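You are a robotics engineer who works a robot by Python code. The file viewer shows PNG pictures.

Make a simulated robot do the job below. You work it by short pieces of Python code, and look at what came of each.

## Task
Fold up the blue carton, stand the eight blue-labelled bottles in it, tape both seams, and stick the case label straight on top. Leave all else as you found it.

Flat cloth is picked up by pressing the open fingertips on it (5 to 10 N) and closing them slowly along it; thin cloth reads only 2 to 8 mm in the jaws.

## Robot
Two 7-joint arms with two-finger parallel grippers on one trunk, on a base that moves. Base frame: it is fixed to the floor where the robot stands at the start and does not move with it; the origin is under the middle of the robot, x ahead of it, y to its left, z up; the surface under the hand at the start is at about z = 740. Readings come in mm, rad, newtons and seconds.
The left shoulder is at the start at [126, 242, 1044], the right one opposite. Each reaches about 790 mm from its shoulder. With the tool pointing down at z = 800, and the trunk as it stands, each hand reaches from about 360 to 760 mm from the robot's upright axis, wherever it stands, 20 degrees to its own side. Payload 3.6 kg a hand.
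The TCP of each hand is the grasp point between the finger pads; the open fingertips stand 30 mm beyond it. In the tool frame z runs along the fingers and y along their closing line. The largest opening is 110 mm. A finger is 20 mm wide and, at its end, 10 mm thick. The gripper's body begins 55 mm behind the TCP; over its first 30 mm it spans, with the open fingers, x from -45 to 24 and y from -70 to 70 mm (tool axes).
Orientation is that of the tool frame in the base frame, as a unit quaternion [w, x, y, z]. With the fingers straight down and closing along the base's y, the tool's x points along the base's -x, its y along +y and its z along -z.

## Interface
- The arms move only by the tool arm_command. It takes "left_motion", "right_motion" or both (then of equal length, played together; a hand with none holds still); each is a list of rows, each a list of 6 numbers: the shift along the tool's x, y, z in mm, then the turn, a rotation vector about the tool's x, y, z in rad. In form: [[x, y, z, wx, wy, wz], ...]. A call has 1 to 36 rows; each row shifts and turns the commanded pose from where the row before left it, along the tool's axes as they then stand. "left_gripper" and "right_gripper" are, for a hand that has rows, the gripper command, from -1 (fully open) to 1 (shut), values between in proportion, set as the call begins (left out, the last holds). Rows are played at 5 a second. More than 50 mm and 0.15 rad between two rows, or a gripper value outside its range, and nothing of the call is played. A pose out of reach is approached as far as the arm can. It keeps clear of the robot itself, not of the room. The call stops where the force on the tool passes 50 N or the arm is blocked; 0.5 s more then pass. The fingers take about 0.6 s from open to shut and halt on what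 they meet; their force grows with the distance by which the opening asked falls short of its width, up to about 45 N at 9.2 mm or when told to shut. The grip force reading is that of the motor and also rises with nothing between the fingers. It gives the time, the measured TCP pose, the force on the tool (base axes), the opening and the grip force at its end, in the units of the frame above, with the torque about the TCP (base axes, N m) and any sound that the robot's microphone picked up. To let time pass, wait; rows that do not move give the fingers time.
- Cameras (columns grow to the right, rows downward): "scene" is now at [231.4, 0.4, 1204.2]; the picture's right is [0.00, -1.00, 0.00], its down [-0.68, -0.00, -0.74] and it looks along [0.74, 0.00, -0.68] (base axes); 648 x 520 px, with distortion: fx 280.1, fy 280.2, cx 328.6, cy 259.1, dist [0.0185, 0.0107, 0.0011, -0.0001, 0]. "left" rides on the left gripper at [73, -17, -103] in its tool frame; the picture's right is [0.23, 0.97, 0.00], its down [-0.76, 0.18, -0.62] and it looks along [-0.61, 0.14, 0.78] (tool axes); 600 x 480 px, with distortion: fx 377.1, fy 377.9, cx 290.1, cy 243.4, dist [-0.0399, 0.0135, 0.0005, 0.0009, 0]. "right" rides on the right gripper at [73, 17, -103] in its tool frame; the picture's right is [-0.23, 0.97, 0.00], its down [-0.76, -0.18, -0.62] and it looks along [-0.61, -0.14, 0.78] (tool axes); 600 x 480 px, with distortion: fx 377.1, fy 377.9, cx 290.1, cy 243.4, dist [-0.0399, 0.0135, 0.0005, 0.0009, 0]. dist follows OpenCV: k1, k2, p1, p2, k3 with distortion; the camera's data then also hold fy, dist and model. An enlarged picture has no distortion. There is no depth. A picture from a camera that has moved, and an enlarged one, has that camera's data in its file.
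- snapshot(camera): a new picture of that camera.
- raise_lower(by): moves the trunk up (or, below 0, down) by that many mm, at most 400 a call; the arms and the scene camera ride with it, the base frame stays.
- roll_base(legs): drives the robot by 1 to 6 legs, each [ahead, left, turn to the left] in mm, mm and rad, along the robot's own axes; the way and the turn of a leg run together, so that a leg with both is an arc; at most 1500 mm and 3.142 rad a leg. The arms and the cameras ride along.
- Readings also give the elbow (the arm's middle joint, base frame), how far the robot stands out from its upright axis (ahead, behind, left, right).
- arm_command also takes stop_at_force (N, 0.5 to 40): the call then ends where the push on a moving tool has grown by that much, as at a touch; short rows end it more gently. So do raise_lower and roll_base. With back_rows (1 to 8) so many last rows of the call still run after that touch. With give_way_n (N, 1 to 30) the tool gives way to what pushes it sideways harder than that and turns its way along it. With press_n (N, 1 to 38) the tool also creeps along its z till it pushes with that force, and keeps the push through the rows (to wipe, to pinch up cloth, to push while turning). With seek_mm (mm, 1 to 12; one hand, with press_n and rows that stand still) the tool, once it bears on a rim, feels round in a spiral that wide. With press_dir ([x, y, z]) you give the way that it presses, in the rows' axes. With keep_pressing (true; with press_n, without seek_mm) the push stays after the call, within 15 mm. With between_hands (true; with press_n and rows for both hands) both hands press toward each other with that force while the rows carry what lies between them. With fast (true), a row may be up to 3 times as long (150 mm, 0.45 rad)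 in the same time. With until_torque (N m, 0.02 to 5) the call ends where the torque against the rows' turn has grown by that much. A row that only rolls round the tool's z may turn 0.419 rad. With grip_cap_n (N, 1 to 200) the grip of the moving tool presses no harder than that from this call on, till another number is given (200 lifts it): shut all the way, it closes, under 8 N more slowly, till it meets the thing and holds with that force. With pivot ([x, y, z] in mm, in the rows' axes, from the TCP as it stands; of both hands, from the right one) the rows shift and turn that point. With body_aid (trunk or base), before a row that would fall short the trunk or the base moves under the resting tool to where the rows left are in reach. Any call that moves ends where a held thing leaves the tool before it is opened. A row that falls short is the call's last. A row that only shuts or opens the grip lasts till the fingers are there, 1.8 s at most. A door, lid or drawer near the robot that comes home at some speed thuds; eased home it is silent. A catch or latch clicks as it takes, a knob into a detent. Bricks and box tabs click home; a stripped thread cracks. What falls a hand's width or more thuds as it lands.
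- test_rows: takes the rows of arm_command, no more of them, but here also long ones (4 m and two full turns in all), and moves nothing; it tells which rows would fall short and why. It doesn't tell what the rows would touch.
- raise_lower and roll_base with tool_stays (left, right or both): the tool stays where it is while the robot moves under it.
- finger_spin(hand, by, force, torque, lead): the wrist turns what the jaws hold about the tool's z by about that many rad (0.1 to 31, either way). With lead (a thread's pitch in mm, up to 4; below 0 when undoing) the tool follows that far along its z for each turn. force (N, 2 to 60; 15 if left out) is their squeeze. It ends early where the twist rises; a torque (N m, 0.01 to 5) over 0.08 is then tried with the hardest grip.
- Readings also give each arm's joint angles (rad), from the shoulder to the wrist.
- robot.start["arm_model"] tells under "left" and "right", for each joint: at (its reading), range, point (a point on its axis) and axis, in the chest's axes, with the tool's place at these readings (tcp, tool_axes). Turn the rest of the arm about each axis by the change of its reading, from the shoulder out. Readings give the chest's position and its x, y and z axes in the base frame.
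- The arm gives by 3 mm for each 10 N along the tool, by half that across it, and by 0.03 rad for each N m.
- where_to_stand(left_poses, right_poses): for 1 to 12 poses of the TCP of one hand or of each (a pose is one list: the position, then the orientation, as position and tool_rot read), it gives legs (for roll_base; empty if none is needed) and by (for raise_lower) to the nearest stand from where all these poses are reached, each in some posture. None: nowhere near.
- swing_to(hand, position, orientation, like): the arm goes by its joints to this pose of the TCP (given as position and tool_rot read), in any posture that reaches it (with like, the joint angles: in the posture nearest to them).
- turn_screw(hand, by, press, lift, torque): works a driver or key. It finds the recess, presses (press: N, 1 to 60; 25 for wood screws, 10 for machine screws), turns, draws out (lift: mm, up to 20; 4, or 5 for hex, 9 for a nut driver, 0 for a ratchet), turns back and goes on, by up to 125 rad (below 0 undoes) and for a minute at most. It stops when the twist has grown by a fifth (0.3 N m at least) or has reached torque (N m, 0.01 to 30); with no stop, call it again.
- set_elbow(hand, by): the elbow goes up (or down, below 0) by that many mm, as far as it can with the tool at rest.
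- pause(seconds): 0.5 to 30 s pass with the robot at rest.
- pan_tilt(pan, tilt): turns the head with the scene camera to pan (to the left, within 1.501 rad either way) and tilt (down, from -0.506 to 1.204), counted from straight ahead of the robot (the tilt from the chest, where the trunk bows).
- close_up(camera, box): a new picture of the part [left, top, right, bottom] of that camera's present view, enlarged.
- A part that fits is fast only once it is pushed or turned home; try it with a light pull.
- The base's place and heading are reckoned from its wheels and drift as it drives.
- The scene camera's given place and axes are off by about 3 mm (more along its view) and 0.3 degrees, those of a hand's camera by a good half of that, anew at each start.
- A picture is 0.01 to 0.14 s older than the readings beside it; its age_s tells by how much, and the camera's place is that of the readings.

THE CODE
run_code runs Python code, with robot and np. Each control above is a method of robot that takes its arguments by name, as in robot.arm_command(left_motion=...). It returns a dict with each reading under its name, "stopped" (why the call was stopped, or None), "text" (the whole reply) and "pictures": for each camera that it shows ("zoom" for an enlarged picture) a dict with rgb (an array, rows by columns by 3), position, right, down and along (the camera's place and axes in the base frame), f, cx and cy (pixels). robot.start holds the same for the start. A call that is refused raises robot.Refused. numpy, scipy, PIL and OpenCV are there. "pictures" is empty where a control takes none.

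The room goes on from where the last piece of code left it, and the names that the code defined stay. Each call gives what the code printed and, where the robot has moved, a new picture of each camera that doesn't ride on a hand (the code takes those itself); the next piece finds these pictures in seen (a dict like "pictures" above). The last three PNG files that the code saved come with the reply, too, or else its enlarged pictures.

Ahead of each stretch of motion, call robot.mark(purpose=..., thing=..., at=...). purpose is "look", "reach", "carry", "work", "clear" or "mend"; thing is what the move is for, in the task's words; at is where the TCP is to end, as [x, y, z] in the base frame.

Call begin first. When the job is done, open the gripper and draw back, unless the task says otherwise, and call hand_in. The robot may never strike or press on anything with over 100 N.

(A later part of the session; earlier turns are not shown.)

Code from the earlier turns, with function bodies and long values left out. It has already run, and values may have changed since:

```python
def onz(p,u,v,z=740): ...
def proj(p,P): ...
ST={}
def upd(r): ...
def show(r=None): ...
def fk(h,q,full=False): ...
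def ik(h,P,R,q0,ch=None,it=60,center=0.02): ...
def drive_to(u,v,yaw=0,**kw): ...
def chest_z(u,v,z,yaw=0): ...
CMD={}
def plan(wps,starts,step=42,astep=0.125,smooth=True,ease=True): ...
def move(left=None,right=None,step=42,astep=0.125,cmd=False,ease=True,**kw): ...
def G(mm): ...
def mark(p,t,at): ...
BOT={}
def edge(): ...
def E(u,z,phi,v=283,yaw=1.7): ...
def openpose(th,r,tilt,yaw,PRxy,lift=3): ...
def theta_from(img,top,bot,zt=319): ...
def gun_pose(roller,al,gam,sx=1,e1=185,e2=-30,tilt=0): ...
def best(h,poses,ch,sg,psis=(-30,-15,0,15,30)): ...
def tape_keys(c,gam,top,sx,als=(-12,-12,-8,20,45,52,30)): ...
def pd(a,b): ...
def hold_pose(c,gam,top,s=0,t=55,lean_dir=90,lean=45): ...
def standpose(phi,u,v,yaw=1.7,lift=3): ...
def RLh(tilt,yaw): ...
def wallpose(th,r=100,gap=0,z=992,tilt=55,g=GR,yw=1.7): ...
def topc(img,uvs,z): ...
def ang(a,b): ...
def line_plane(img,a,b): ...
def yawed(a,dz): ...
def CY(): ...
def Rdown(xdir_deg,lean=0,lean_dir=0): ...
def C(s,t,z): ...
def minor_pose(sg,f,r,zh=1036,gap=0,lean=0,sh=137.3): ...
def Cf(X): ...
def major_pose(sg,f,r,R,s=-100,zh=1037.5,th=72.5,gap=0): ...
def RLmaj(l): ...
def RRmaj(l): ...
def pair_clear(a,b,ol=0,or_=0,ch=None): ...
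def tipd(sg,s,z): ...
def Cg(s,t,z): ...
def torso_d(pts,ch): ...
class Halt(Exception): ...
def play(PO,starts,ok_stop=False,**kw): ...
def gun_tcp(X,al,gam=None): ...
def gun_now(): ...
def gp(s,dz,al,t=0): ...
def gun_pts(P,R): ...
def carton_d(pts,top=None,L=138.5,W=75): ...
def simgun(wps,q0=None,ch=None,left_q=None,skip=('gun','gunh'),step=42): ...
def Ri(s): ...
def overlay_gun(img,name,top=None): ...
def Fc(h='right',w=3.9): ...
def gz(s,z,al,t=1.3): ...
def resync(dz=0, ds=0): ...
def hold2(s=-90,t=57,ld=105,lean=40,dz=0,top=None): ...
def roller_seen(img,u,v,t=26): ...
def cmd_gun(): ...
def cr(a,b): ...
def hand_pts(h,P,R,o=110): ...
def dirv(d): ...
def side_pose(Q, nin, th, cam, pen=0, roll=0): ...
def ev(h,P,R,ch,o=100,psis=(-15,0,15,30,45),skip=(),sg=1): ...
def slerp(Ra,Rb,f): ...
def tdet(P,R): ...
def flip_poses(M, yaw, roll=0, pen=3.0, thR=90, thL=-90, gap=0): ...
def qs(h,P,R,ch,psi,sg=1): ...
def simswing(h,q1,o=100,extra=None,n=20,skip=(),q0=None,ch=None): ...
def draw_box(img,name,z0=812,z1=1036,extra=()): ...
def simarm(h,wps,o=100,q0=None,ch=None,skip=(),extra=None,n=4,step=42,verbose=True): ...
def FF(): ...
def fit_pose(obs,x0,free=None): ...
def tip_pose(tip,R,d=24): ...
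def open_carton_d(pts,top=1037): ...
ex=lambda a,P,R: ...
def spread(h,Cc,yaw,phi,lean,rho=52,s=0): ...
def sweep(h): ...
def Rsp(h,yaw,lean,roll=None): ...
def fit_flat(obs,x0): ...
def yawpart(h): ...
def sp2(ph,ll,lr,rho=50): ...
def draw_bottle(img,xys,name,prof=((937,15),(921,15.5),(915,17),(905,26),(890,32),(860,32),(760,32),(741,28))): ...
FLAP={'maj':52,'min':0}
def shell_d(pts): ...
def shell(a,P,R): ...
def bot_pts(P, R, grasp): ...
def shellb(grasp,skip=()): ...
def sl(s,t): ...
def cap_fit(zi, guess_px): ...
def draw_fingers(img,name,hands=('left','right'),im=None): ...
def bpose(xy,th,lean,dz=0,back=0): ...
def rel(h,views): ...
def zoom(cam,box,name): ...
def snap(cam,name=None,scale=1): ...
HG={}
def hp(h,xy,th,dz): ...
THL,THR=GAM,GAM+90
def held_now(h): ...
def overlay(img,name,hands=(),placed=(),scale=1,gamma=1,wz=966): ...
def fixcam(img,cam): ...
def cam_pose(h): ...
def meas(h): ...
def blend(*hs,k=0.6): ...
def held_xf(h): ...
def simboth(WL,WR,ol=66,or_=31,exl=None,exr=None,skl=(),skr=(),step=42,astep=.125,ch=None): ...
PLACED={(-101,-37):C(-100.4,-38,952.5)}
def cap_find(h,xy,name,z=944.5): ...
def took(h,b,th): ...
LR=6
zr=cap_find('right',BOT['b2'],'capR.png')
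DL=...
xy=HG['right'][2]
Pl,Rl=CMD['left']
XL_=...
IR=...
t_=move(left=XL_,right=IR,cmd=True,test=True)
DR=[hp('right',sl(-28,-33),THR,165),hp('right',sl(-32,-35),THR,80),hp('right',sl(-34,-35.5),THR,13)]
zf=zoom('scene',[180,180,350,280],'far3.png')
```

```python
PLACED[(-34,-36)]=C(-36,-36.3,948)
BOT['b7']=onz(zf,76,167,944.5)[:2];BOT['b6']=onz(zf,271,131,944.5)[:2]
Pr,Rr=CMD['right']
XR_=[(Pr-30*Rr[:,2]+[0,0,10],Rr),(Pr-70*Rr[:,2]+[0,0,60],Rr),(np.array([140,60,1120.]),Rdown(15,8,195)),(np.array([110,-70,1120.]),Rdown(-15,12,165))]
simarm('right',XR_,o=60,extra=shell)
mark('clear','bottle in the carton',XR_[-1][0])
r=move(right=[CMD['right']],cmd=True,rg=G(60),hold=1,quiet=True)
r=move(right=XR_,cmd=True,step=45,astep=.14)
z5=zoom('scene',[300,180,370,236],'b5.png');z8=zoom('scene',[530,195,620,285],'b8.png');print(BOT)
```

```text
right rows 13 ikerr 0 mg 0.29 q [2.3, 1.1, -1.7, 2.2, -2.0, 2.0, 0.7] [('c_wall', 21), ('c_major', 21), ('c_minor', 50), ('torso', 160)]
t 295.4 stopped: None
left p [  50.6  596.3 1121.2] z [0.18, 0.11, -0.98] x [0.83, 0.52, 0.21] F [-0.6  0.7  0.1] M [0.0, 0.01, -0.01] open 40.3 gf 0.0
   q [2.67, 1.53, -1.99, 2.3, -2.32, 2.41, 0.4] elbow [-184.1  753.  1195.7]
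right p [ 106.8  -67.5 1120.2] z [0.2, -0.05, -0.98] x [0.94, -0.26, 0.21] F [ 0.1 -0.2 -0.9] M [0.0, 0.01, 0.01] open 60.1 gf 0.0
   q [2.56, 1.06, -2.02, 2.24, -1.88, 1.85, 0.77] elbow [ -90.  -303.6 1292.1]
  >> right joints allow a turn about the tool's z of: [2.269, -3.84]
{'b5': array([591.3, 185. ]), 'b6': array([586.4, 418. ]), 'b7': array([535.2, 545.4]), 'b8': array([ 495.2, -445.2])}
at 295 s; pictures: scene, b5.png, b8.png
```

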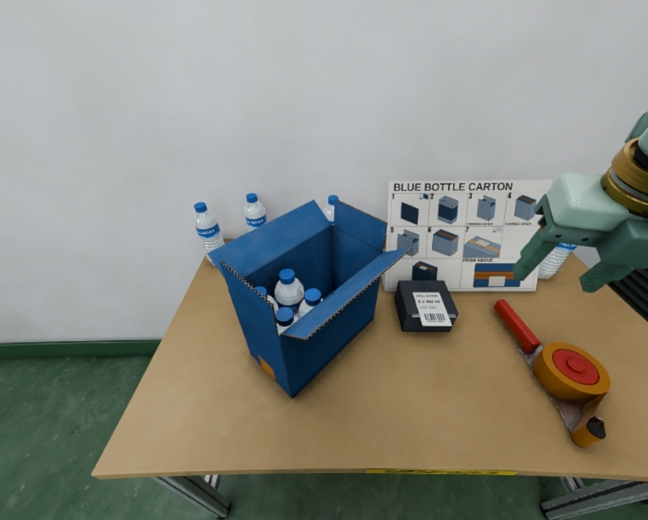

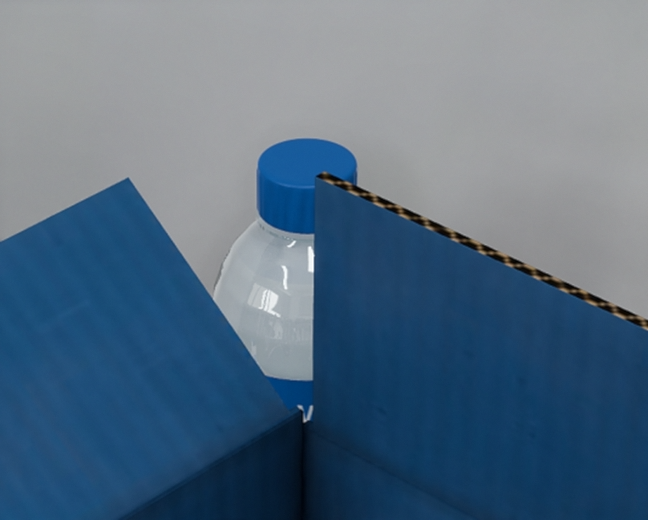

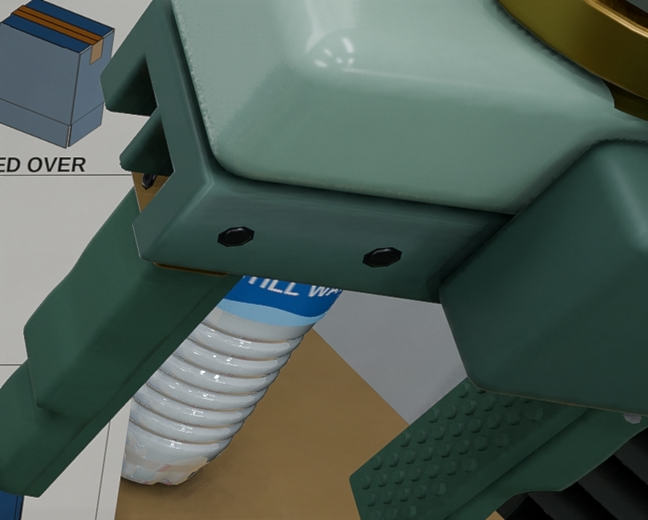

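```python
BOT['b5']=onz(z5,307,163,944.5)[:2];BOT['b8']=np.array([480,-433.]);print(BOT)
FLAP['maj']=48
def trip(b,th,lam,slot,sin=None):
    xy=BOT[b].copy();s,t=slot;s_in=s-10 if s>80 else s;f=lambda p,a,dz:bpose(p,a,lam,dz)
    pre=[bpose(xy,th,lam,25,75),bpose(xy,th,lam,0,50),f(xy,th,0)]
    edge=sl(min(s_in,80),170);d=edge-xy;d/=np.linalg.norm(d)
    W=[f(xy+8*d,th,40),f(xy+(edge-xy)*.55,(th+THL)/2,235),f(edge,THL+8,292),f(sl(s_in,90),THL,292),f(sl(s_in,np.sign(t)*27),THL,238),f(sl(s_in,np.sign(t)*30),THL,170),f(sl(s,t),THL,60),f(sl(s,t),THL,7)]
    return pre,W
for (bv,yw,lam) in((226,-45,27),(226,-40,30),(226,-35,33)):
    ch2=chest_z(-293,bv,1170,yw);print('==',bv,yw,lam)
    for b,th,slot in(('b5',-13,(101,-36)),('b6',5,(101,36)),('b7',15,(34,36))):
        pre,W=trip(b,th,lam,slot);q0=qs('left',*pre[0],ch2,25)
        if q0 is None: print(b,'none');continue
        q1=simarm('left',pre,o=60,q0=q0[1],ch=ch2,extra=shell,skip=(b,))
        simarm('left',W[:6],o=31,q0=q1,ch=ch2,extra=shellb((*pre[-1],BOT[b]),(b,)),skip=(b,));simarm('left',W,o=31,q0=q1,ch=ch2,extra=shell,skip=(b,))
```

```text
{'b5': array([577.1, 186.2]), 'b6': array([586.4, 418. ]), 'b7': array([535.2, 545.4]), 'b8': array([ 480., -433.])}
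== 226 -45 27
left rows 4 ikerr 0 mg 0.47 q [1.8, 0.9, -1.8, 0.9, -2.0, 1.2, 0.2] [('c_major', 38), ('c_minor', 54), ('wall', 70), ('c_wall', 81)]
left rows 16 ikerr 0 mg 0.45 q [2.1, 1.3, -1.5, 2.1, -2.2, 1.9, 0.2] [('B_major', 9), ('B_minor', 12), ('c_major', 46), ('c_minor', 61)]
left rows 20 ikerr 0 mg 0.39 q [1.7, 1.4, -1.6, 2.1, -2.4, 1.4, 0.5] [('c_wall', 8), ('c_major', 8), ('c_minor', 23), ('wall', 73)]
b6 none
left rows 4 ikerr 0 mg 0.72 q [0.7, 1.7, -0.9, 1.1, -1.9, 1.1, 0.3] [('b6', 80), ('wall', 120), ('c_major', 147), ('c_minor', 164)]
left rows 16 ikerr 0 mg 0.37 q [0.5, 2.0, -0.2, 2.1, -1.7, 1.3, 0.2] [('B_major', 9), ('B_b6', 47), ('B_minor', 69), ('b6', 94)]
left rows 20 ikerr 0 mg 0.28 q [0.4, 1.8, -0.5, 2.2, -2.1, 1.0, 0.5] [('c_wall', 8), ('c_major', 8), ('c_minor', 64), ('b6', 94)]
== 226 -40 30
left rows 4 ikerr 0 mg 0.50 q [1.7, 0.8, -1.8, 0.8, -2.0, 1.1, 0.3] [('c_major', 31), ('c_minor', 45), ('c_wall', 75), ('wall', 78)]
left rows 16 ikerr 0 mg 0.48 q [2.1, 1.2, -1.6, 2.0, -2.2, 1.7, 0.2] [('B_major', 9), ('B_minor', 12), ('c_major', 40), ('c_minor', 55)]
left rows 20 ikerr 0 mg 0.42 q [1.7, 1.2, -1.7, 2.1, -2.4, 1.3, 0.5] [('c_wall', 8), ('c_major', 8), ('c_minor', 23), ('wall', 81)]
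b6 none
left rows 4 ikerr 0 mg 0.52 q [0.4, 1.5, -0.3, 1.1, -2.3, 1.3, 0.3] [('b6', 80), ('wall', 128), ('c_major', 131), ('c_minor', 160)]
left rows 16 ikerr 0 mg 0.38 q [0.2, 2.0, 0.1, 2.1, -1.7, 1.2, 0.2] [('B_major', 9), ('B_b6', 47), ('B_minor', 69), ('b6', 94)]
left rows 20 ikerr 0 mg 0.31 q [-0.1, 1.8, -0.0, 2.2, -2.2, 0.9, 0.6] [('c_wall', 8), ('c_major', 8), ('c_minor', 56), ('b6', 94)]
== 226 -35 33
left rows 4 ikerr 0 mg 0.53 q [1.7, 0.6, -1.8, 0.7, -2.0, 1.0, 0.3] [('c_major', 23), ('c_minor', 36), ('c_wall', 70), ('wall', 85)]
left rows 16 ikerr 0 mg 0.51 q [2.1, 1.1, -1.6, 2.0, -2.2, 1.6, 0.3] [('B_major', 9), ('B_minor', 12), ('c_major', 33), ('c_minor', 50)]
left rows 20 ikerr 0 mg 0.41 q [1.7, 1.1, -1.7, 2.0, -2.5, 1.3, 0.6] [('c_wall', 8), ('c_major', 8), ('c_minor', 23), ('wall', 89)]
left rows 4 ikerr 0 mg 0.40 q [1.7, 1.1, -1.8, 0.9, -2.0, 1.0, 0.4] [('b7', 77), ('wall', 81), ('c_major', 101), ('c_minor', 114)]
left rows 15 ikerr 0 mg 0.61 q [2.0, 1.2, -1.5, 1.9, -2.2, 1.6, 0.1] [('B_major', 9), ('B_minor', 12), ('B_b7', 73), ('B_wall', 75)]
left rows 19 ikerr 0 mg 0.55 q [1.6, 1.2, -1.6, 1.9, -2.3, 1.2, 0.4] [('c_wall', 8), ('c_major', 8), ('c_minor', 23), ('wall', 85)]
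b7 none
at 295 s; pictures: none, as the robot has not moved
```

```python
def trip(b,th,lam,slot):
    xy=BOT[b].copy();s,t=slot;s_in=s-10 if s>80 else s+8;f=lambda p,a,dz:bpose(p,a,lam,dz)
    pre=[bpose(xy,th,lam,60,75),bpose(xy,th,lam,0,50),f(xy,th,0)]
    edge=sl(min(s_in,85),180);d=edge-xy;d/=np.linalg.norm(d)
    W=[f(xy+8*d,th,50),f(xy+(edge-xy)*.5,(th+THL)/2,245),f(edge,THL+8,298),f(sl(min(s_in,85),85),THL,296),f(sl(s_in,np.sign(t)*27),THL,240),f(sl(s_in,np.sign(t)*30),THL,170),f(sl(s,t),THL,60),f(sl(s,t),THL,7)]
    out=[bpose(sl(s,t),THL,lam,15,30),bpose(sl(s,t),THL,lam,90,50)]
    return pre,W,out
def qpath(h,wps,q,ch):
    P0,R0_=fk(h,q);PO=plan({h:wps},{h:(ch[1]@P0+ch[0],ch[1]@R0_)},42,.125)[h];Q=[];E=[]
    for P,R in PO: q,e,er,el=ik(h,P,R,q,ch,it=14);Q.append(q);E.append(e+300*er)
    return np.array(Q),max(E)
for (bv,yw,cz,lams) in((250,-35,1170,(35,33,27)),(250,-35,1120,(32,30,24)),(270,-28,1100,(36,33,26)),(230,-30,1100,(33,33,28))):
    ch2=chest_z(-293,bv,cz,yw);q=np.array(ST['left_joint angles']);print('==',bv,yw,cz)
    for (b,th,slot),lam in zip((('b5',-13,(101,-36)),('b6',3,(101,36)),('b7',12,(34,36))),lams):
        pre,W,out=trip(b,th,lam,slot);Q,e=qpath('left',pre+W+out,q,ch2);q=Q[-1]
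        print(b,'err',round(e),'min',Q.min(0).round(1).tolist(),'max',Q.max(0).round(1).tolist(),'maxstep',np.abs(np.diff(Q,axis=0)).max().round(2))
```

```text
== 250 -35 1170
b5 err 0 min [1.7, 0.6, -1.8, 0.7, -2.5, 1.1, -0.3] max [2.4, 1.5, -1.6, 2.2, -2.1, 2.3, 0.7] maxstep 0.21
b6 err 0 min [1.7, 1.1, -1.7, 0.9, -2.4, 1.1, -0.4] max [2.3, 1.3, -1.5, 2.1, -2.1, 1.9, 0.5] maxstep 0.21
b7 err 0 min [1.7, 1.1, -1.6, 1.1, -2.4, 1.3, -0.5] max [2.4, 1.5, -1.5, 2.1, -2.1, 2.1, 0.3] maxstep 0.15
== 250 -35 1120
b5 err 0 min [1.9, 0.7, -1.8, 0.8, -2.4, 1.2, -0.5] max [2.5, 1.5, -1.5, 2.2, -2.1, 2.4, 0.5] maxstep 0.2
b6 err 0 min [1.9, 1.0, -1.7, 1.0, -2.4, 1.4, -0.5] max [2.5, 1.3, -1.5, 2.0, -2.1, 2.1, 0.3] maxstep 0.18
b7 err 0 min [1.9, 1.0, -1.8, 1.1, -2.5, 1.6, -0.7] max [2.6, 1.4, -1.5, 2.1, -2.1, 2.3, 0.2] maxstep 0.17
== 270 -28 1100
b5 err 0 min [1.9, 0.4, -1.8, 0.7, -2.3, 1.2, -0.4] max [2.5, 1.5, -1.5, 2.3, -2.0, 2.3, 0.6] maxstep 0.22
b6 err 0 min [1.9, 0.8, -1.8, 0.9, -2.3, 1.3, -0.4] max [2.5, 1.0, -1.5, 2.0, -2.0, 1.9, 0.4] maxstep 0.17
b7 err 0 min [2.0, 0.8, -1.8, 1.0, -2.4, 1.5, -0.6] max [2.6, 1.2, -1.5, 2.1, -2.0, 2.1, 0.3] maxstep 0.16
== 230 -30 1100
b5 err 0 min [2.0, 0.6, -1.8, 0.8, -2.3, 1.3, -0.5] max [2.6, 1.5, -1.5, 2.2, -2.0, 2.4, 0.5] maxstep 0.21
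b6 err 0 min [1.9, 0.9, -1.7, 1.0, -2.3, 1.3, -0.5] max [2.5, 1.2, -1.5, 2.0, -2.1, 2.0, 0.3] maxstep 0.16
b7 err 0 min [1.9, 1.0, -1.7, 1.1, -2.5, 1.5, -0.6] max [2.6, 1.4, -1.4, 2.2, -2.1, 2.2, 0.2] maxstep 0.16
at 295 s; pictures: none, as the robot has not moved
```

```python
mark('reach','far bottles',[560,190,1000])
drive_to(-292,240,-40)
r=upd(robot.pan_tilt(pan=0.72,tilt=0.66));show()
for h in('left','right'): CMD[h]=meas(h)
zs=snap('scene');overlay(zs,'S88.png',placed=list(PLACED.values())+[np.r_[v,944.5] for v in BOT.values()],scale=1.8,gamma=.8)
c1=snap('left');overlay(c1,'L88.png',placed=PLACED.values(),scale=1.6,gamma=.6)
```

```text
base [-282.766, 242.105, -0.726] stopped None
t 299.3 stopped: None
left p [ 229.7  309.6 1120. ] z [0.21, -0.03, -0.98] x [0.96, -0.16, 0.21] F [-0.1 -0.2 -0.9] M [0.05, -0.02, 0.02] open 40.3 gf 0.1
   q [2.67, 1.53, -1.99, 2.3, -2.32, 2.41, 0.4] elbow [ 158.2  579.3 1195.1]
right p [-167.2 -226.  1120.8] z [0.11, -0.17, -0.98] x [0.54, -0.82, 0.21] F [-0.  -0.2 -0.6] M [0.0, 0.0, 0.01] open 60.1 gf 0.1
   q [2.56, 1.06, -2.02, 2.24, -1.88, 1.85, 0.77] elbow [-464.9 -271.9 1291.8]
at 299 s; pictures: scene, S88.png, L88.png
```

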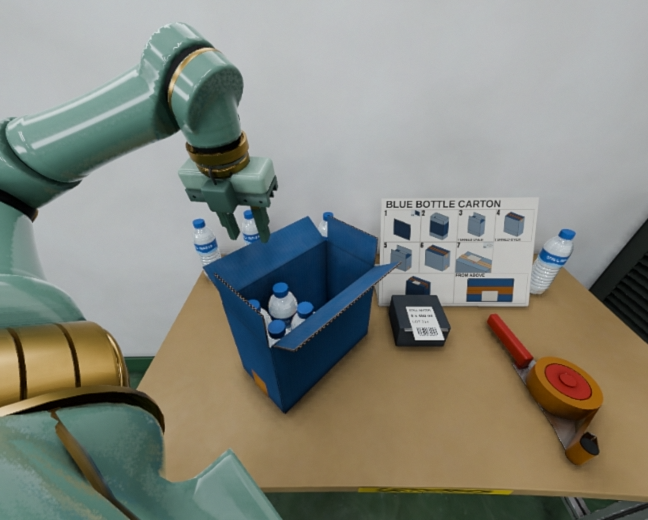

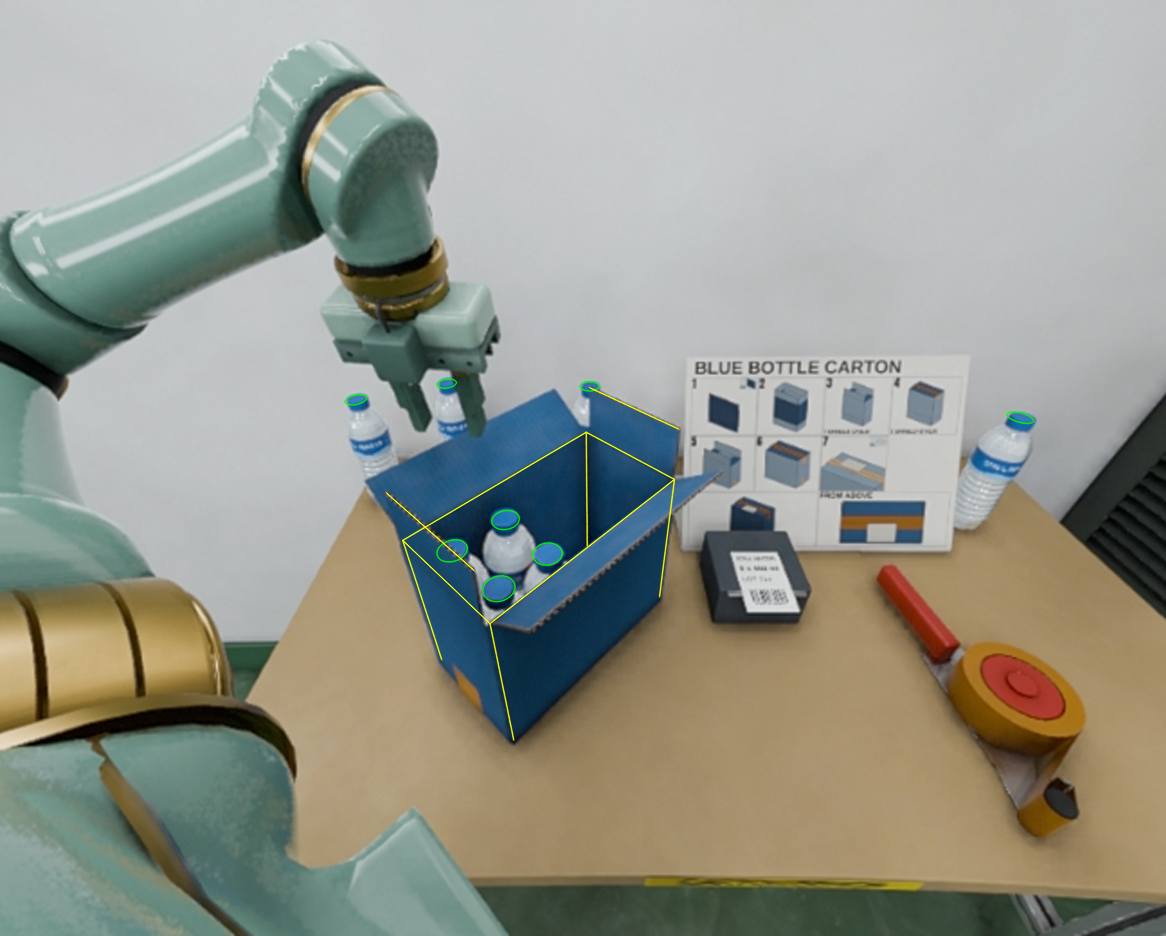

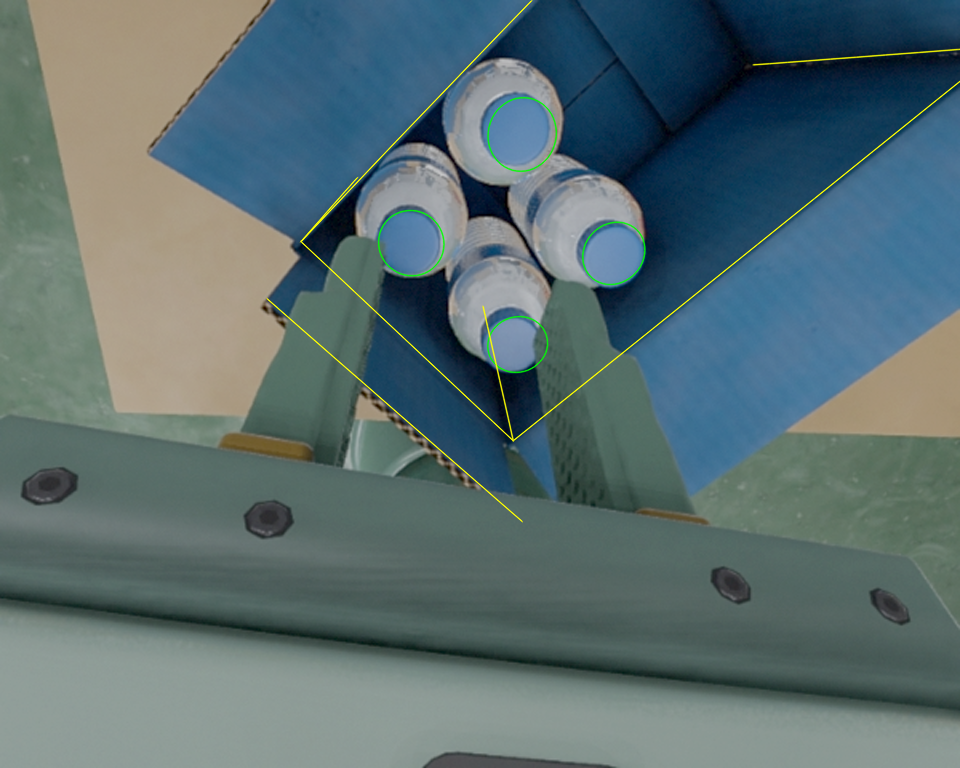

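```python
LAM=28;TH=-13
pre,W,out=trip('b5',TH,LAM,(101,-36))
WL=[(np.array([400,250,1110.]),Rdown(-12,22,168))]+pre[:2]
q1=simarm('left',WL+pre[2:],o=60,extra=shell,skip=('b5',))
t_=move(left=WL+pre[2:]+W,cmd=True,test=True)
if 'every row' in t_['text']:
    mark('reach','fifth bottle',pre[-1][0]);r=move(left=WL,cmd=True,lg=G(60),hold=2);blend('left')
    zl=cap_find('left',BOT['b5'],'capL.png');zs=cap_find('scene',BOT['b5'],'capS.png')
```

```text
left rows 12 ikerr 0 mg 0.28 q [1.7, 0.8, -1.7, 0.8, -2.1, 1.2, 0.2] [('c_major', 36), ('c_minor', 48), ('wall', 72), ('c_wall', 79)]
every row is in reach
t 302.0 stopped: None
left p [546.7 192.8 998.6] z [0.45, -0.11, -0.89] x [0.86, -0.2, 0.46] F [0.  0.3 0.6] M [0.01, -0.01, 0.01] open 60.6 gf 0.0
   q [1.86, 0.91, -1.83, 1.01, -2.07, 1.28, 0.31] elbow [ 239.5  400.4 1191.7]
right p [-166.8 -224.3 1120.5] z [0.11, -0.17, -0.98] x [0.54, -0.82, 0.21] F [-0.1  0.8  0.3] M [-0.04, -0.0, 0.01] open 60.1 gf 0.1
   q [2.56, 1.06, -2.02, 2.24, -1.88, 1.85, 0.77] elbow [-464.9 -271.9 1291.8]
  >> left_mean force: [0.11, 0.19, -0.18]
  >> right_mean force: [0.13, -0.1, 0.04]
  >> left joints allow a turn about the tool's z of: [3.316, -2.793]
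left off [ 2.3 -0.3 -1.1] 0.3
at 302 s; pictures: scene, capL.png, capS.png
```

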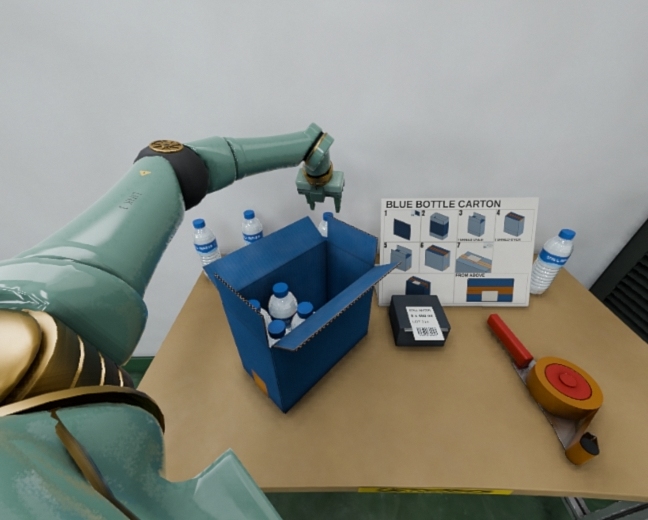

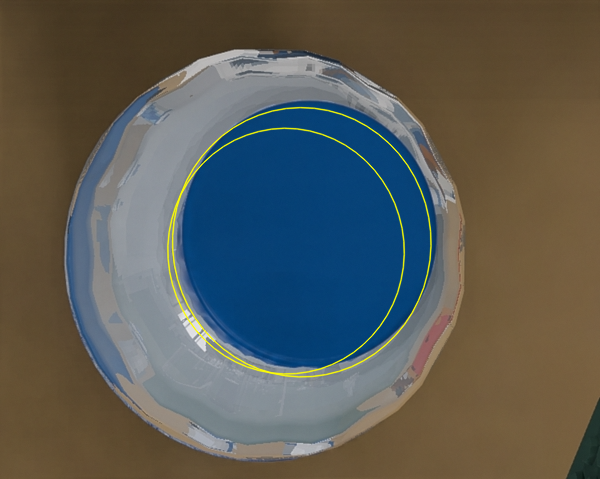

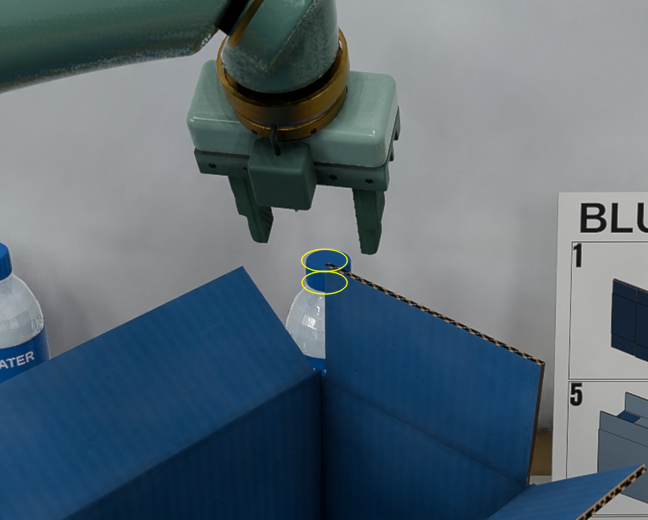

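```python
def go_grip(h,b,th,lam):
    r=move(**{h:[bpose(BOT[b],th,lam,1,20),bpose(BOT[b],th,lam,1)]},cmd=True,step=24,quiet=True)
    r=move(**{h:[CMD[h]],('lg' if h=='left' else 'rg'):1},cmd=True,hold=3,quiet=True);print('open',ST[h+'_opening'],ST[h+'_mean force']);took(h,b,th)
def carry_path(h,slot):
    xy,th=HG[h][2],HG[h][3];s,t=slot;s_in=s-10 if s>80 else s+4;f=lambda p,a,dz:hp(h,p,a,dz)
    edge=sl(min(s_in,85),180);d=edge-xy;d/=np.linalg.norm(d)
    return [f(xy+8*d,th,50),f(xy+(edge-xy)*.45,(th+THL)/2,250),f(edge,THL+8,302),f(sl(min(s_in,85),85),THL,298),f(sl(s_in,np.sign(t)*27),THL,238)]
def check(h,n):
    blend(h);print(held_now(h))
    overlay(snap(h),'H%d.png'%n,[h],placed=PLACED.values(),scale=1.6,gamma=.5)
    u,v=proj(snap('scene'),[C(0,0,1000)])[0];zs=zoom('scene',[u-125,v-160,u+125,v+120],'S%d.png'%n);overlay(zs,'S%d.png'%n,[h],placed=PLACED.values(),scale=1.5,gamma=.7)
BOT['b5']=onz(zl,309,234,944.5)[:2];print(BOT['b5'])
go_grip('left','b5',TH,LAM)
W=carry_path('left',(101,-36));simarm('left',W,o=31,extra=shellb(HG['left'][:3]))
if 28<ST['left_opening']<33:
    mark('carry','fifth bottle into the carton',hp('left',sl(101,-36),THL,7)[0]);r=move(left=W,cmd=True,step=43,hold=2);check('left',89)
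```

```text
[578.2 185.4]
open 30.4 [0.27, -0.38, 0.09]
cap top in tool [ 5.2 -0.4 14.4]
left rows 16 ikerr 0 mg 0.48 q [2.2, 1.1, -1.6, 1.9, -2.2, 1.9, 0.1] [('B_minor', 12), ('B_major', 21), ('c_major', 44), ('c_minor', 60)]
t 308.1 stopped: None
left p [ 304.6  157.2 1191.9] z [0.34, -0.32, -0.88] x [0.64, -0.61, 0.47] F [-0.5  0.4 -4.5] M [0.02, 0.03, 0.01] open 30.6 gf 44.8
   q [2.44, 1.14, -1.8, 1.92, -2.05, 1.81, 0.17] elbow [ 200.5  490.7 1267.9]
right p [-166.4 -224.4 1120.3] z [0.11, -0.17, -0.98] x [0.54, -0.82, 0.21] F [-1.1 -0.4  0.1] M [-0.05, -0.04, 0.01] open 60.1 gf 0.0
   q [2.56, 1.06, -2.02, 2.24, -1.88, 1.85, 0.77] elbow [-468.1 -272.7 1291.1]
  >> left_mean force: [-0.48, -0.09, -5.03]
  >> right_mean force: [-0.14, 0.17, 0.24]
  >> left joints allow a turn about the tool's z of: [3.142, -2.967]
left off [-1.7  2.1 -0.7] 0.08
(array([  88.3,  -26.6, 1181.8]), array([ 88.5, -26.5, 977.3]))
at 308 s; pictures: scene, H89.png, S89.png
```

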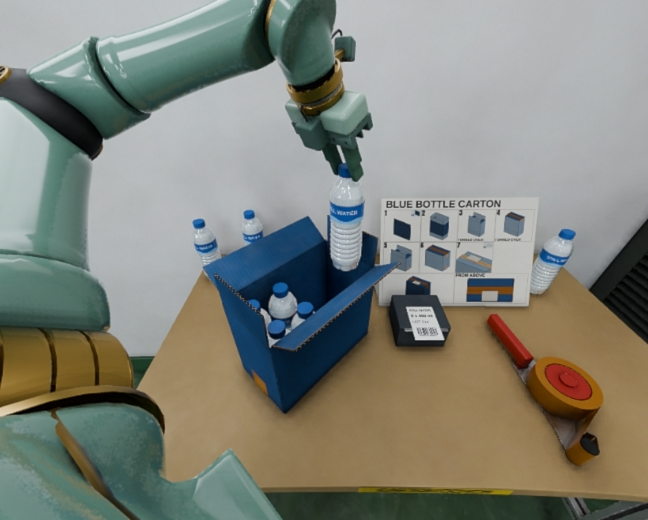

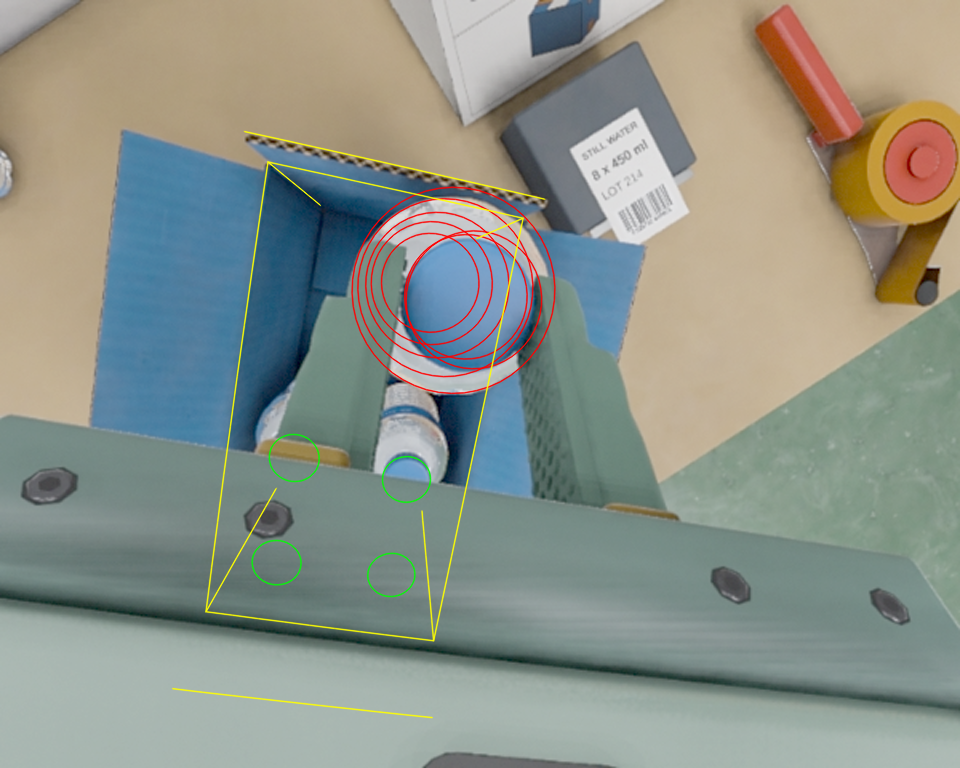

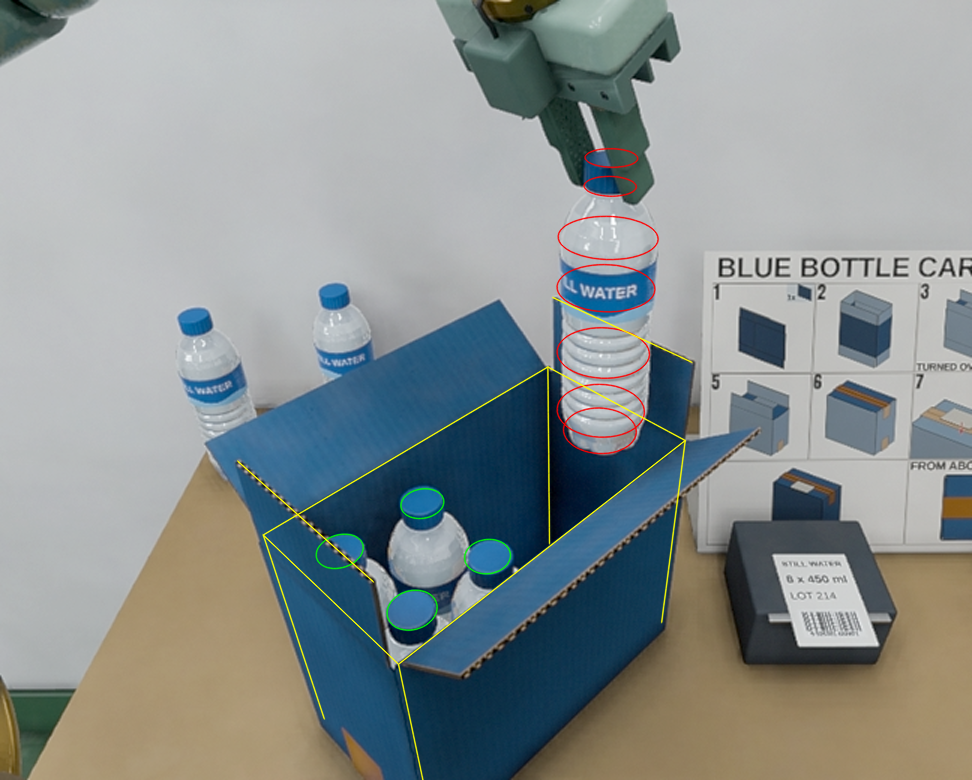

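```python
def insert(h,s,t,th,zf,s_in=None,t_in=None):
    s_in=s if s_in is None else s_in;t_in=t if t_in is None else t_in
    D=[hp(h,sl(s_in,t_in),th,160),hp(h,sl(s+(s_in-s)*.25,t+(t_in-t)*.25),th,80),hp(h,sl(s,t),th,zf+11)]
    r=move(**{h:D},cmd=True,step=34,quiet=True);print(Fc(h,0),held_now(h))
    f=Fc(h,0)
    if f[2]>0 or np.hypot(*f[:2])>5: print('unexpected contact');return
    r=move(**{h:[hp(h,sl(s,t),th,zf)]},cmd=True,step=6,hold=2,quiet=True);print(held_now(h),Fc(h,0))
insert('left',101,-36,THL,6,94,-31)
```

```text
[-0.5  0.6 -3.5] (array([103. , -36.8, 960.8]), array([103.3, -36.5, 756.3]))
(array([102.2, -36.6, 953.4]), array([103.6, -36.5, 748.9])) [ 0.4 -0.4  1.9]
at 311 s; pictures: scene
```

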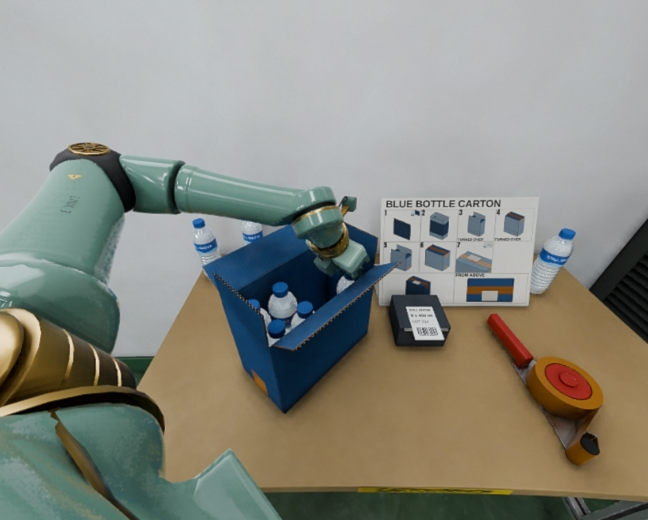

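```python
PLACED[(101,-36)]=C(102.5,-36.6,952.5)
def exit_to(h,b,th,lam,slot):
    P,R=CMD[h];pre,W,out=trip(b,th,lam,slot)
    X1=[(P-25*R[:,2]+[0,0,10],R),(P-45*R[:,2]+[0,0,70]+CY()[:,1]*10,R)]
    X2=[(np.r_[sl(60,140),1095],Rdown(THL+20,lam,THL+200))]+pre[:2]
    simarm(h,X1+X2+pre[2:],o=40,extra=shell,skip=(b,))
    t_=move(**{h:X1+X2+pre[2:]+W},cmd=True,test=True)
    if 'every row' not in t_['text']: return
    mark('clear','bottle in the carton',X1[-1][0])
    move(**{h:[CMD[h]]},cmd=True,lg=G(40),hold=1,quiet=True);move(**{h:X1},cmd=True,step=38,quiet=True)
    mark('reach','next bottle',pre[-1][0]);move(**{h:X2},cmd=True,lg=G(60),step=44,hold=2);blend(h)
    return cap_find(h,BOT[b],'capL.png')
LAM=27;TH=3
zl=exit_to('left','b6',TH,LAM,(101,36))
```

```text
left rows 16 ikerr 0 mg 0.37 q [1.6, 1.2, -1.6, 0.9, -2.1, 1.2, 0.2] [('c_wall', 5), ('c_major', 5), ('c_minor', 31), ('wall', 65)]
every row is in reach
t 316.3 stopped: None
left p [ 551.5  416.  1000.6] z [0.46, 0.03, -0.89] x [0.89, 0.04, 0.46] F [-0.8  0.  -0.5] M [-0.01, 0.0, 0.0] open 60.3 gf 0.1
   q [2.0, 1.33, -1.93, 1.14, -2.12, 1.32, 0.26] elbow [ 200.2  524.8 1185.7]
right p [-166.8 -224.1 1120.6] z [0.11, -0.17, -0.98] x [0.54, -0.82, 0.21] F [ 0.8 -0.5  0. ] M [0.02, 0.01, 0.0] open 60.1 gf 0.1
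   q [2.58, 1.06, -2.03, 2.24, -1.87, 1.84, 0.77] elbow [-468.  -268.9 1292.5]
  >> left_mean force: [0.54, 0.28, -0.81]
  >> right_mean force: [-0.12, 0.3, -0.12]
  >> left joints allow a turn about the tool's z of: [3.316, -2.793]
left off [-2.3 -0.5  0.5] 0.26
at 316 s; pictures: scene, capL.png
```

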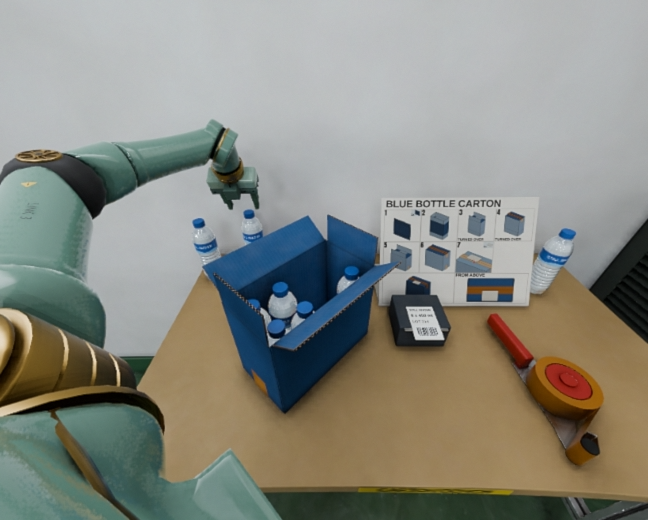

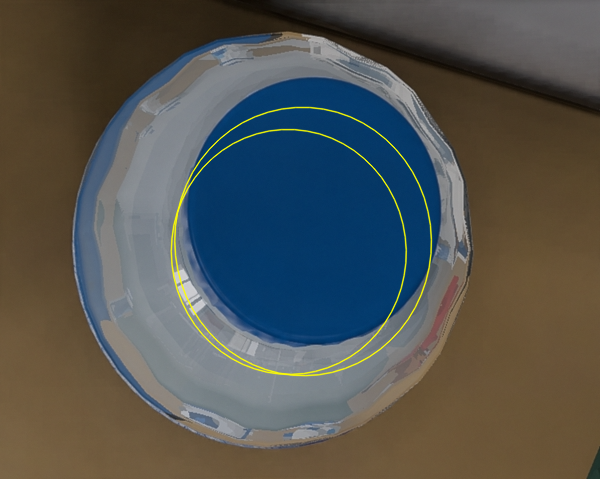

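```python
BOT['b6']=onz(zl,314,210,944.5)[:2];print(BOT['b6'])
go_grip('left','b6',TH,LAM)
W=carry_path('left',(101,36));W[3]=hp('left',sl(84,90),THL,300);simarm('left',W,o=31,extra=shellb(HG['left'][:3]))
if 28<ST['left_opening']<33:
    mark('carry','sixth bottle into the carton',hp('left',sl(101,36),THL,7)[0]);r=move(left=W,cmd=True,step=43,hold=2);check('left',90)
```

```text
[590.4 417.8]
open 30.4 [0.03, -0.06, 0.02]
cap top in tool [ 3.  -0.8 15.3]
left rows 15 ikerr 0 mg 0.50 q [2.3, 1.2, -1.6, 1.8, -2.2, 2.0, -0.1] [('B_minor', 12), ('B_major', 20), ('wall', 62), ('B_wall', 69)]
t 322.2 stopped: None
left p [ 347.3  191.3 1194.5] z [0.33, -0.31, -0.89] x [0.65, -0.61, 0.45] F [-0.3  0.7 -4.4] M [0.04, 0.01, 0.01] open 30.4 gf 45.0
   q [2.41, 1.2, -1.78, 1.79, -2.08, 1.85, -0.03] elbow [ 197.6  506.8 1254.8]
right p [-166.4 -224.5 1120.3] z [0.11, -0.17, -0.98] x [0.54, -0.82, 0.21] F [-0.3 -0.1  0. ] M [-0.02, 0.01, 0.02] open 60.1 gf 0.1
   q [2.57, 1.06, -2.04, 2.24, -1.88, 1.84, 0.78] elbow [-467.2 -270.4 1294.3]
  >> left_mean force: [-0.34, -0.24, -4.51]
  >> right_mean force: [0.05, -0.15, 0.33]
  >> left joints allow a turn about the tool's z of: [2.967, -3.142]
left off [ 3.9 -1.5 -0. ] 0.47
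(array([  94.9,   28.6, 1182.5]), array([ 95.6,  27.6, 978. ]))
at 322 s; pictures: scene, H90.png, S90.png
```

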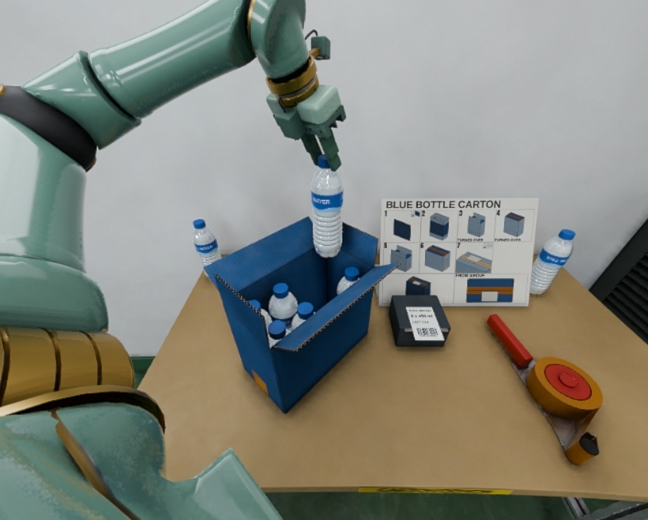

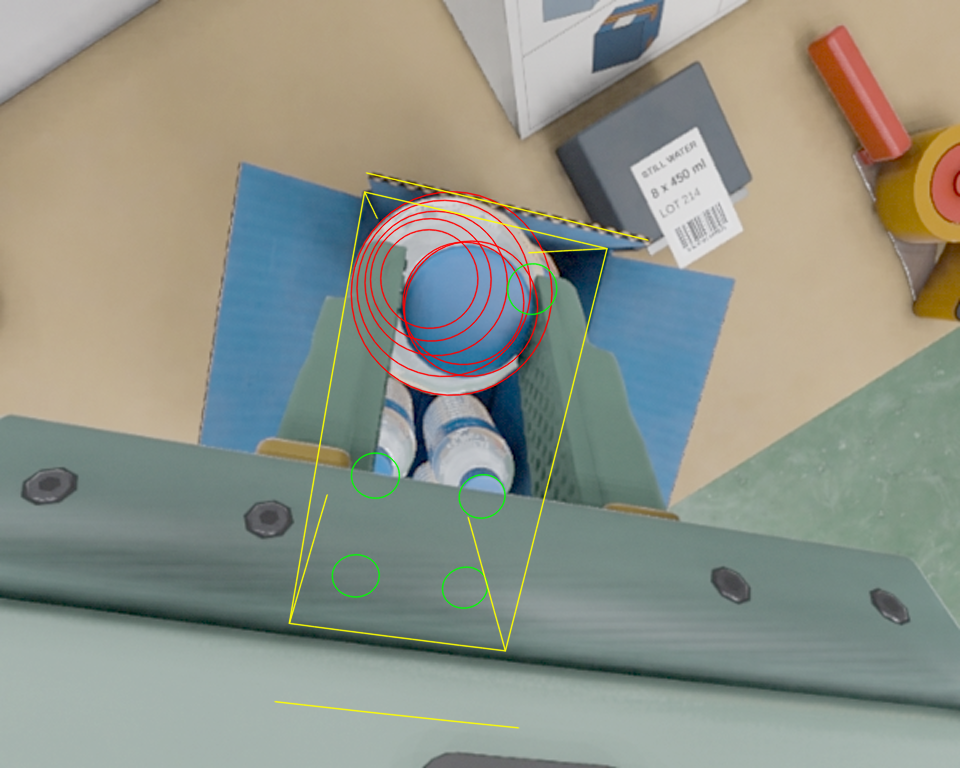

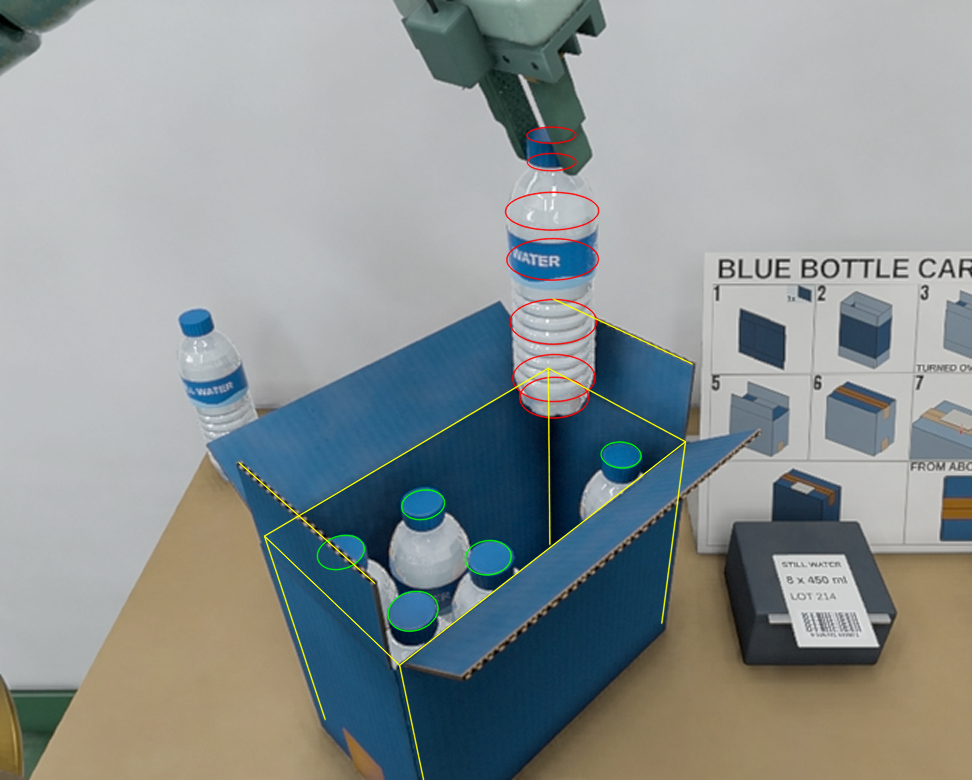

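```python
insert('left',101.5,35.5,THL,6,95,32)
```

```text
[-0.1  0.5 -4.3] (array([102.2,  33.8, 960.9]), array([102.5,  32.8, 756.4]))
(array([101.5,  34.2, 951.5]), array([101.7,  33.1, 747. ])) [-0.4 -0.3 -4.5]
at 325 s; pictures: scene
```

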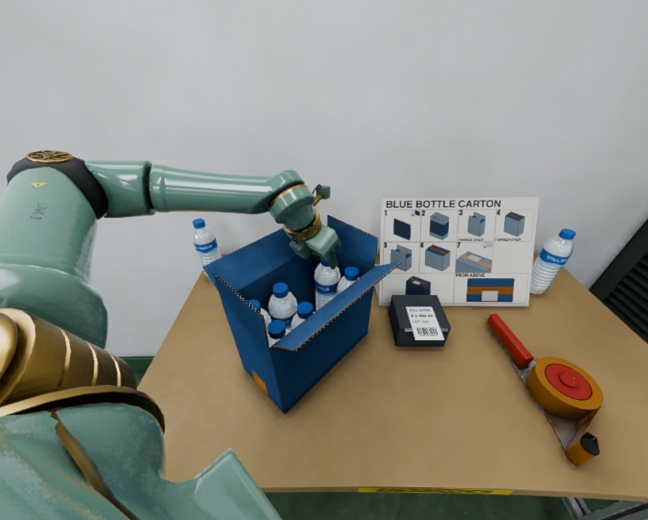

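```python
r=move(left=[hp('left',sl(102,37.5),THL,3.5)],cmd=True,hold=2,quiet=True);print(held_now('left'),Fc('left',0))
if Fc('left',0)[2]>-2:
    X=held_now('left')[0];PLACED[(101,36)]=C(X[0],X[1],952.5)
    LAM=22;TH=12
    def exit_to(h,b,th,lam,slot):
        P,R=CMD[h];pre,W,out=trip(b,th,lam,slot)
        X1=[(P-25*R[:,2]+[0,0,10],R),(P-45*R[:,2]+[0,0,75],R)]
        X2=[(np.r_[sl(50,170),1098],Rdown(THL+22,lam,THL+202))]+pre[:2]
        simarm(h,X1+X2+pre[2:],o=40,extra=shell,skip=(b,))
        t_=move(**{h:X1+X2+pre[2:]+W},cmd=True,test=True)
        if 'every row' not in t_['text']: return
        mark('clear','bottle in the carton',X1[-1][0])
        move(**{h:[CMD[h]]},cmd=True,lg=G(40),hold=1,quiet=True);move(**{h:X1},cmd=True,step=38,quiet=True)
        mark('reach','next bottle',pre[-1][0]);move(**{h:X2},cmd=True,lg=G(60),step=44,hold=2);blend(h)
        return cap_find(h,BOT[b],'capL.png')
    zl=exit_to('left','b7',TH,LAM,(34,36))
```

```text
(array([100.7,  34.9, 951.5]), array([101.5,  33.7, 747. ])) [-0.2 -0.9  2.2]
left rows 16 ikerr 0 mg 0.38 q [1.5, 1.5, -1.5, 1.0, -2.1, 1.3, 0.1] [('c_wall', 6), ('c_major', 6), ('c_minor', 30), ('wall', 106)]
every row is in reach
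t 332.0 stopped: None
left p [ 509.9  540.1 1004.6] z [0.36, 0.08, -0.93] x [0.91, 0.19, 0.37] F [-0.7 -0.6 -0.5] M [-0.01, -0.02, -0.01] open 60.4 gf 0.0
   q [1.99, 1.57, -1.79, 1.16, -2.22, 1.52, 0.1] elbow [ 157.5  585.  1173.9]
right p [-166.8 -224.2 1120.5] z [0.11, -0.17, -0.98] x [0.54, -0.82, 0.21] F [-0.3  0.7 -0.6] M [-0.01, -0.03, 0.01] open 60.1 gf 0.0
   q [2.58, 1.06, -2.03, 2.24, -1.87, 1.84, 0.78] elbow [-469.7 -269.3 1294.4]
  >> left_mean force: [0.34, -0.12, -0.15]
  >> right_mean force: [-0.14, 0.51, -0.08]
  >> left joints allow a turn about the tool's z of: [2.967, -2.793]
left off [-0.3  0.3  1.5] 0.2
at 332 s; pictures: scene, capL.png
```

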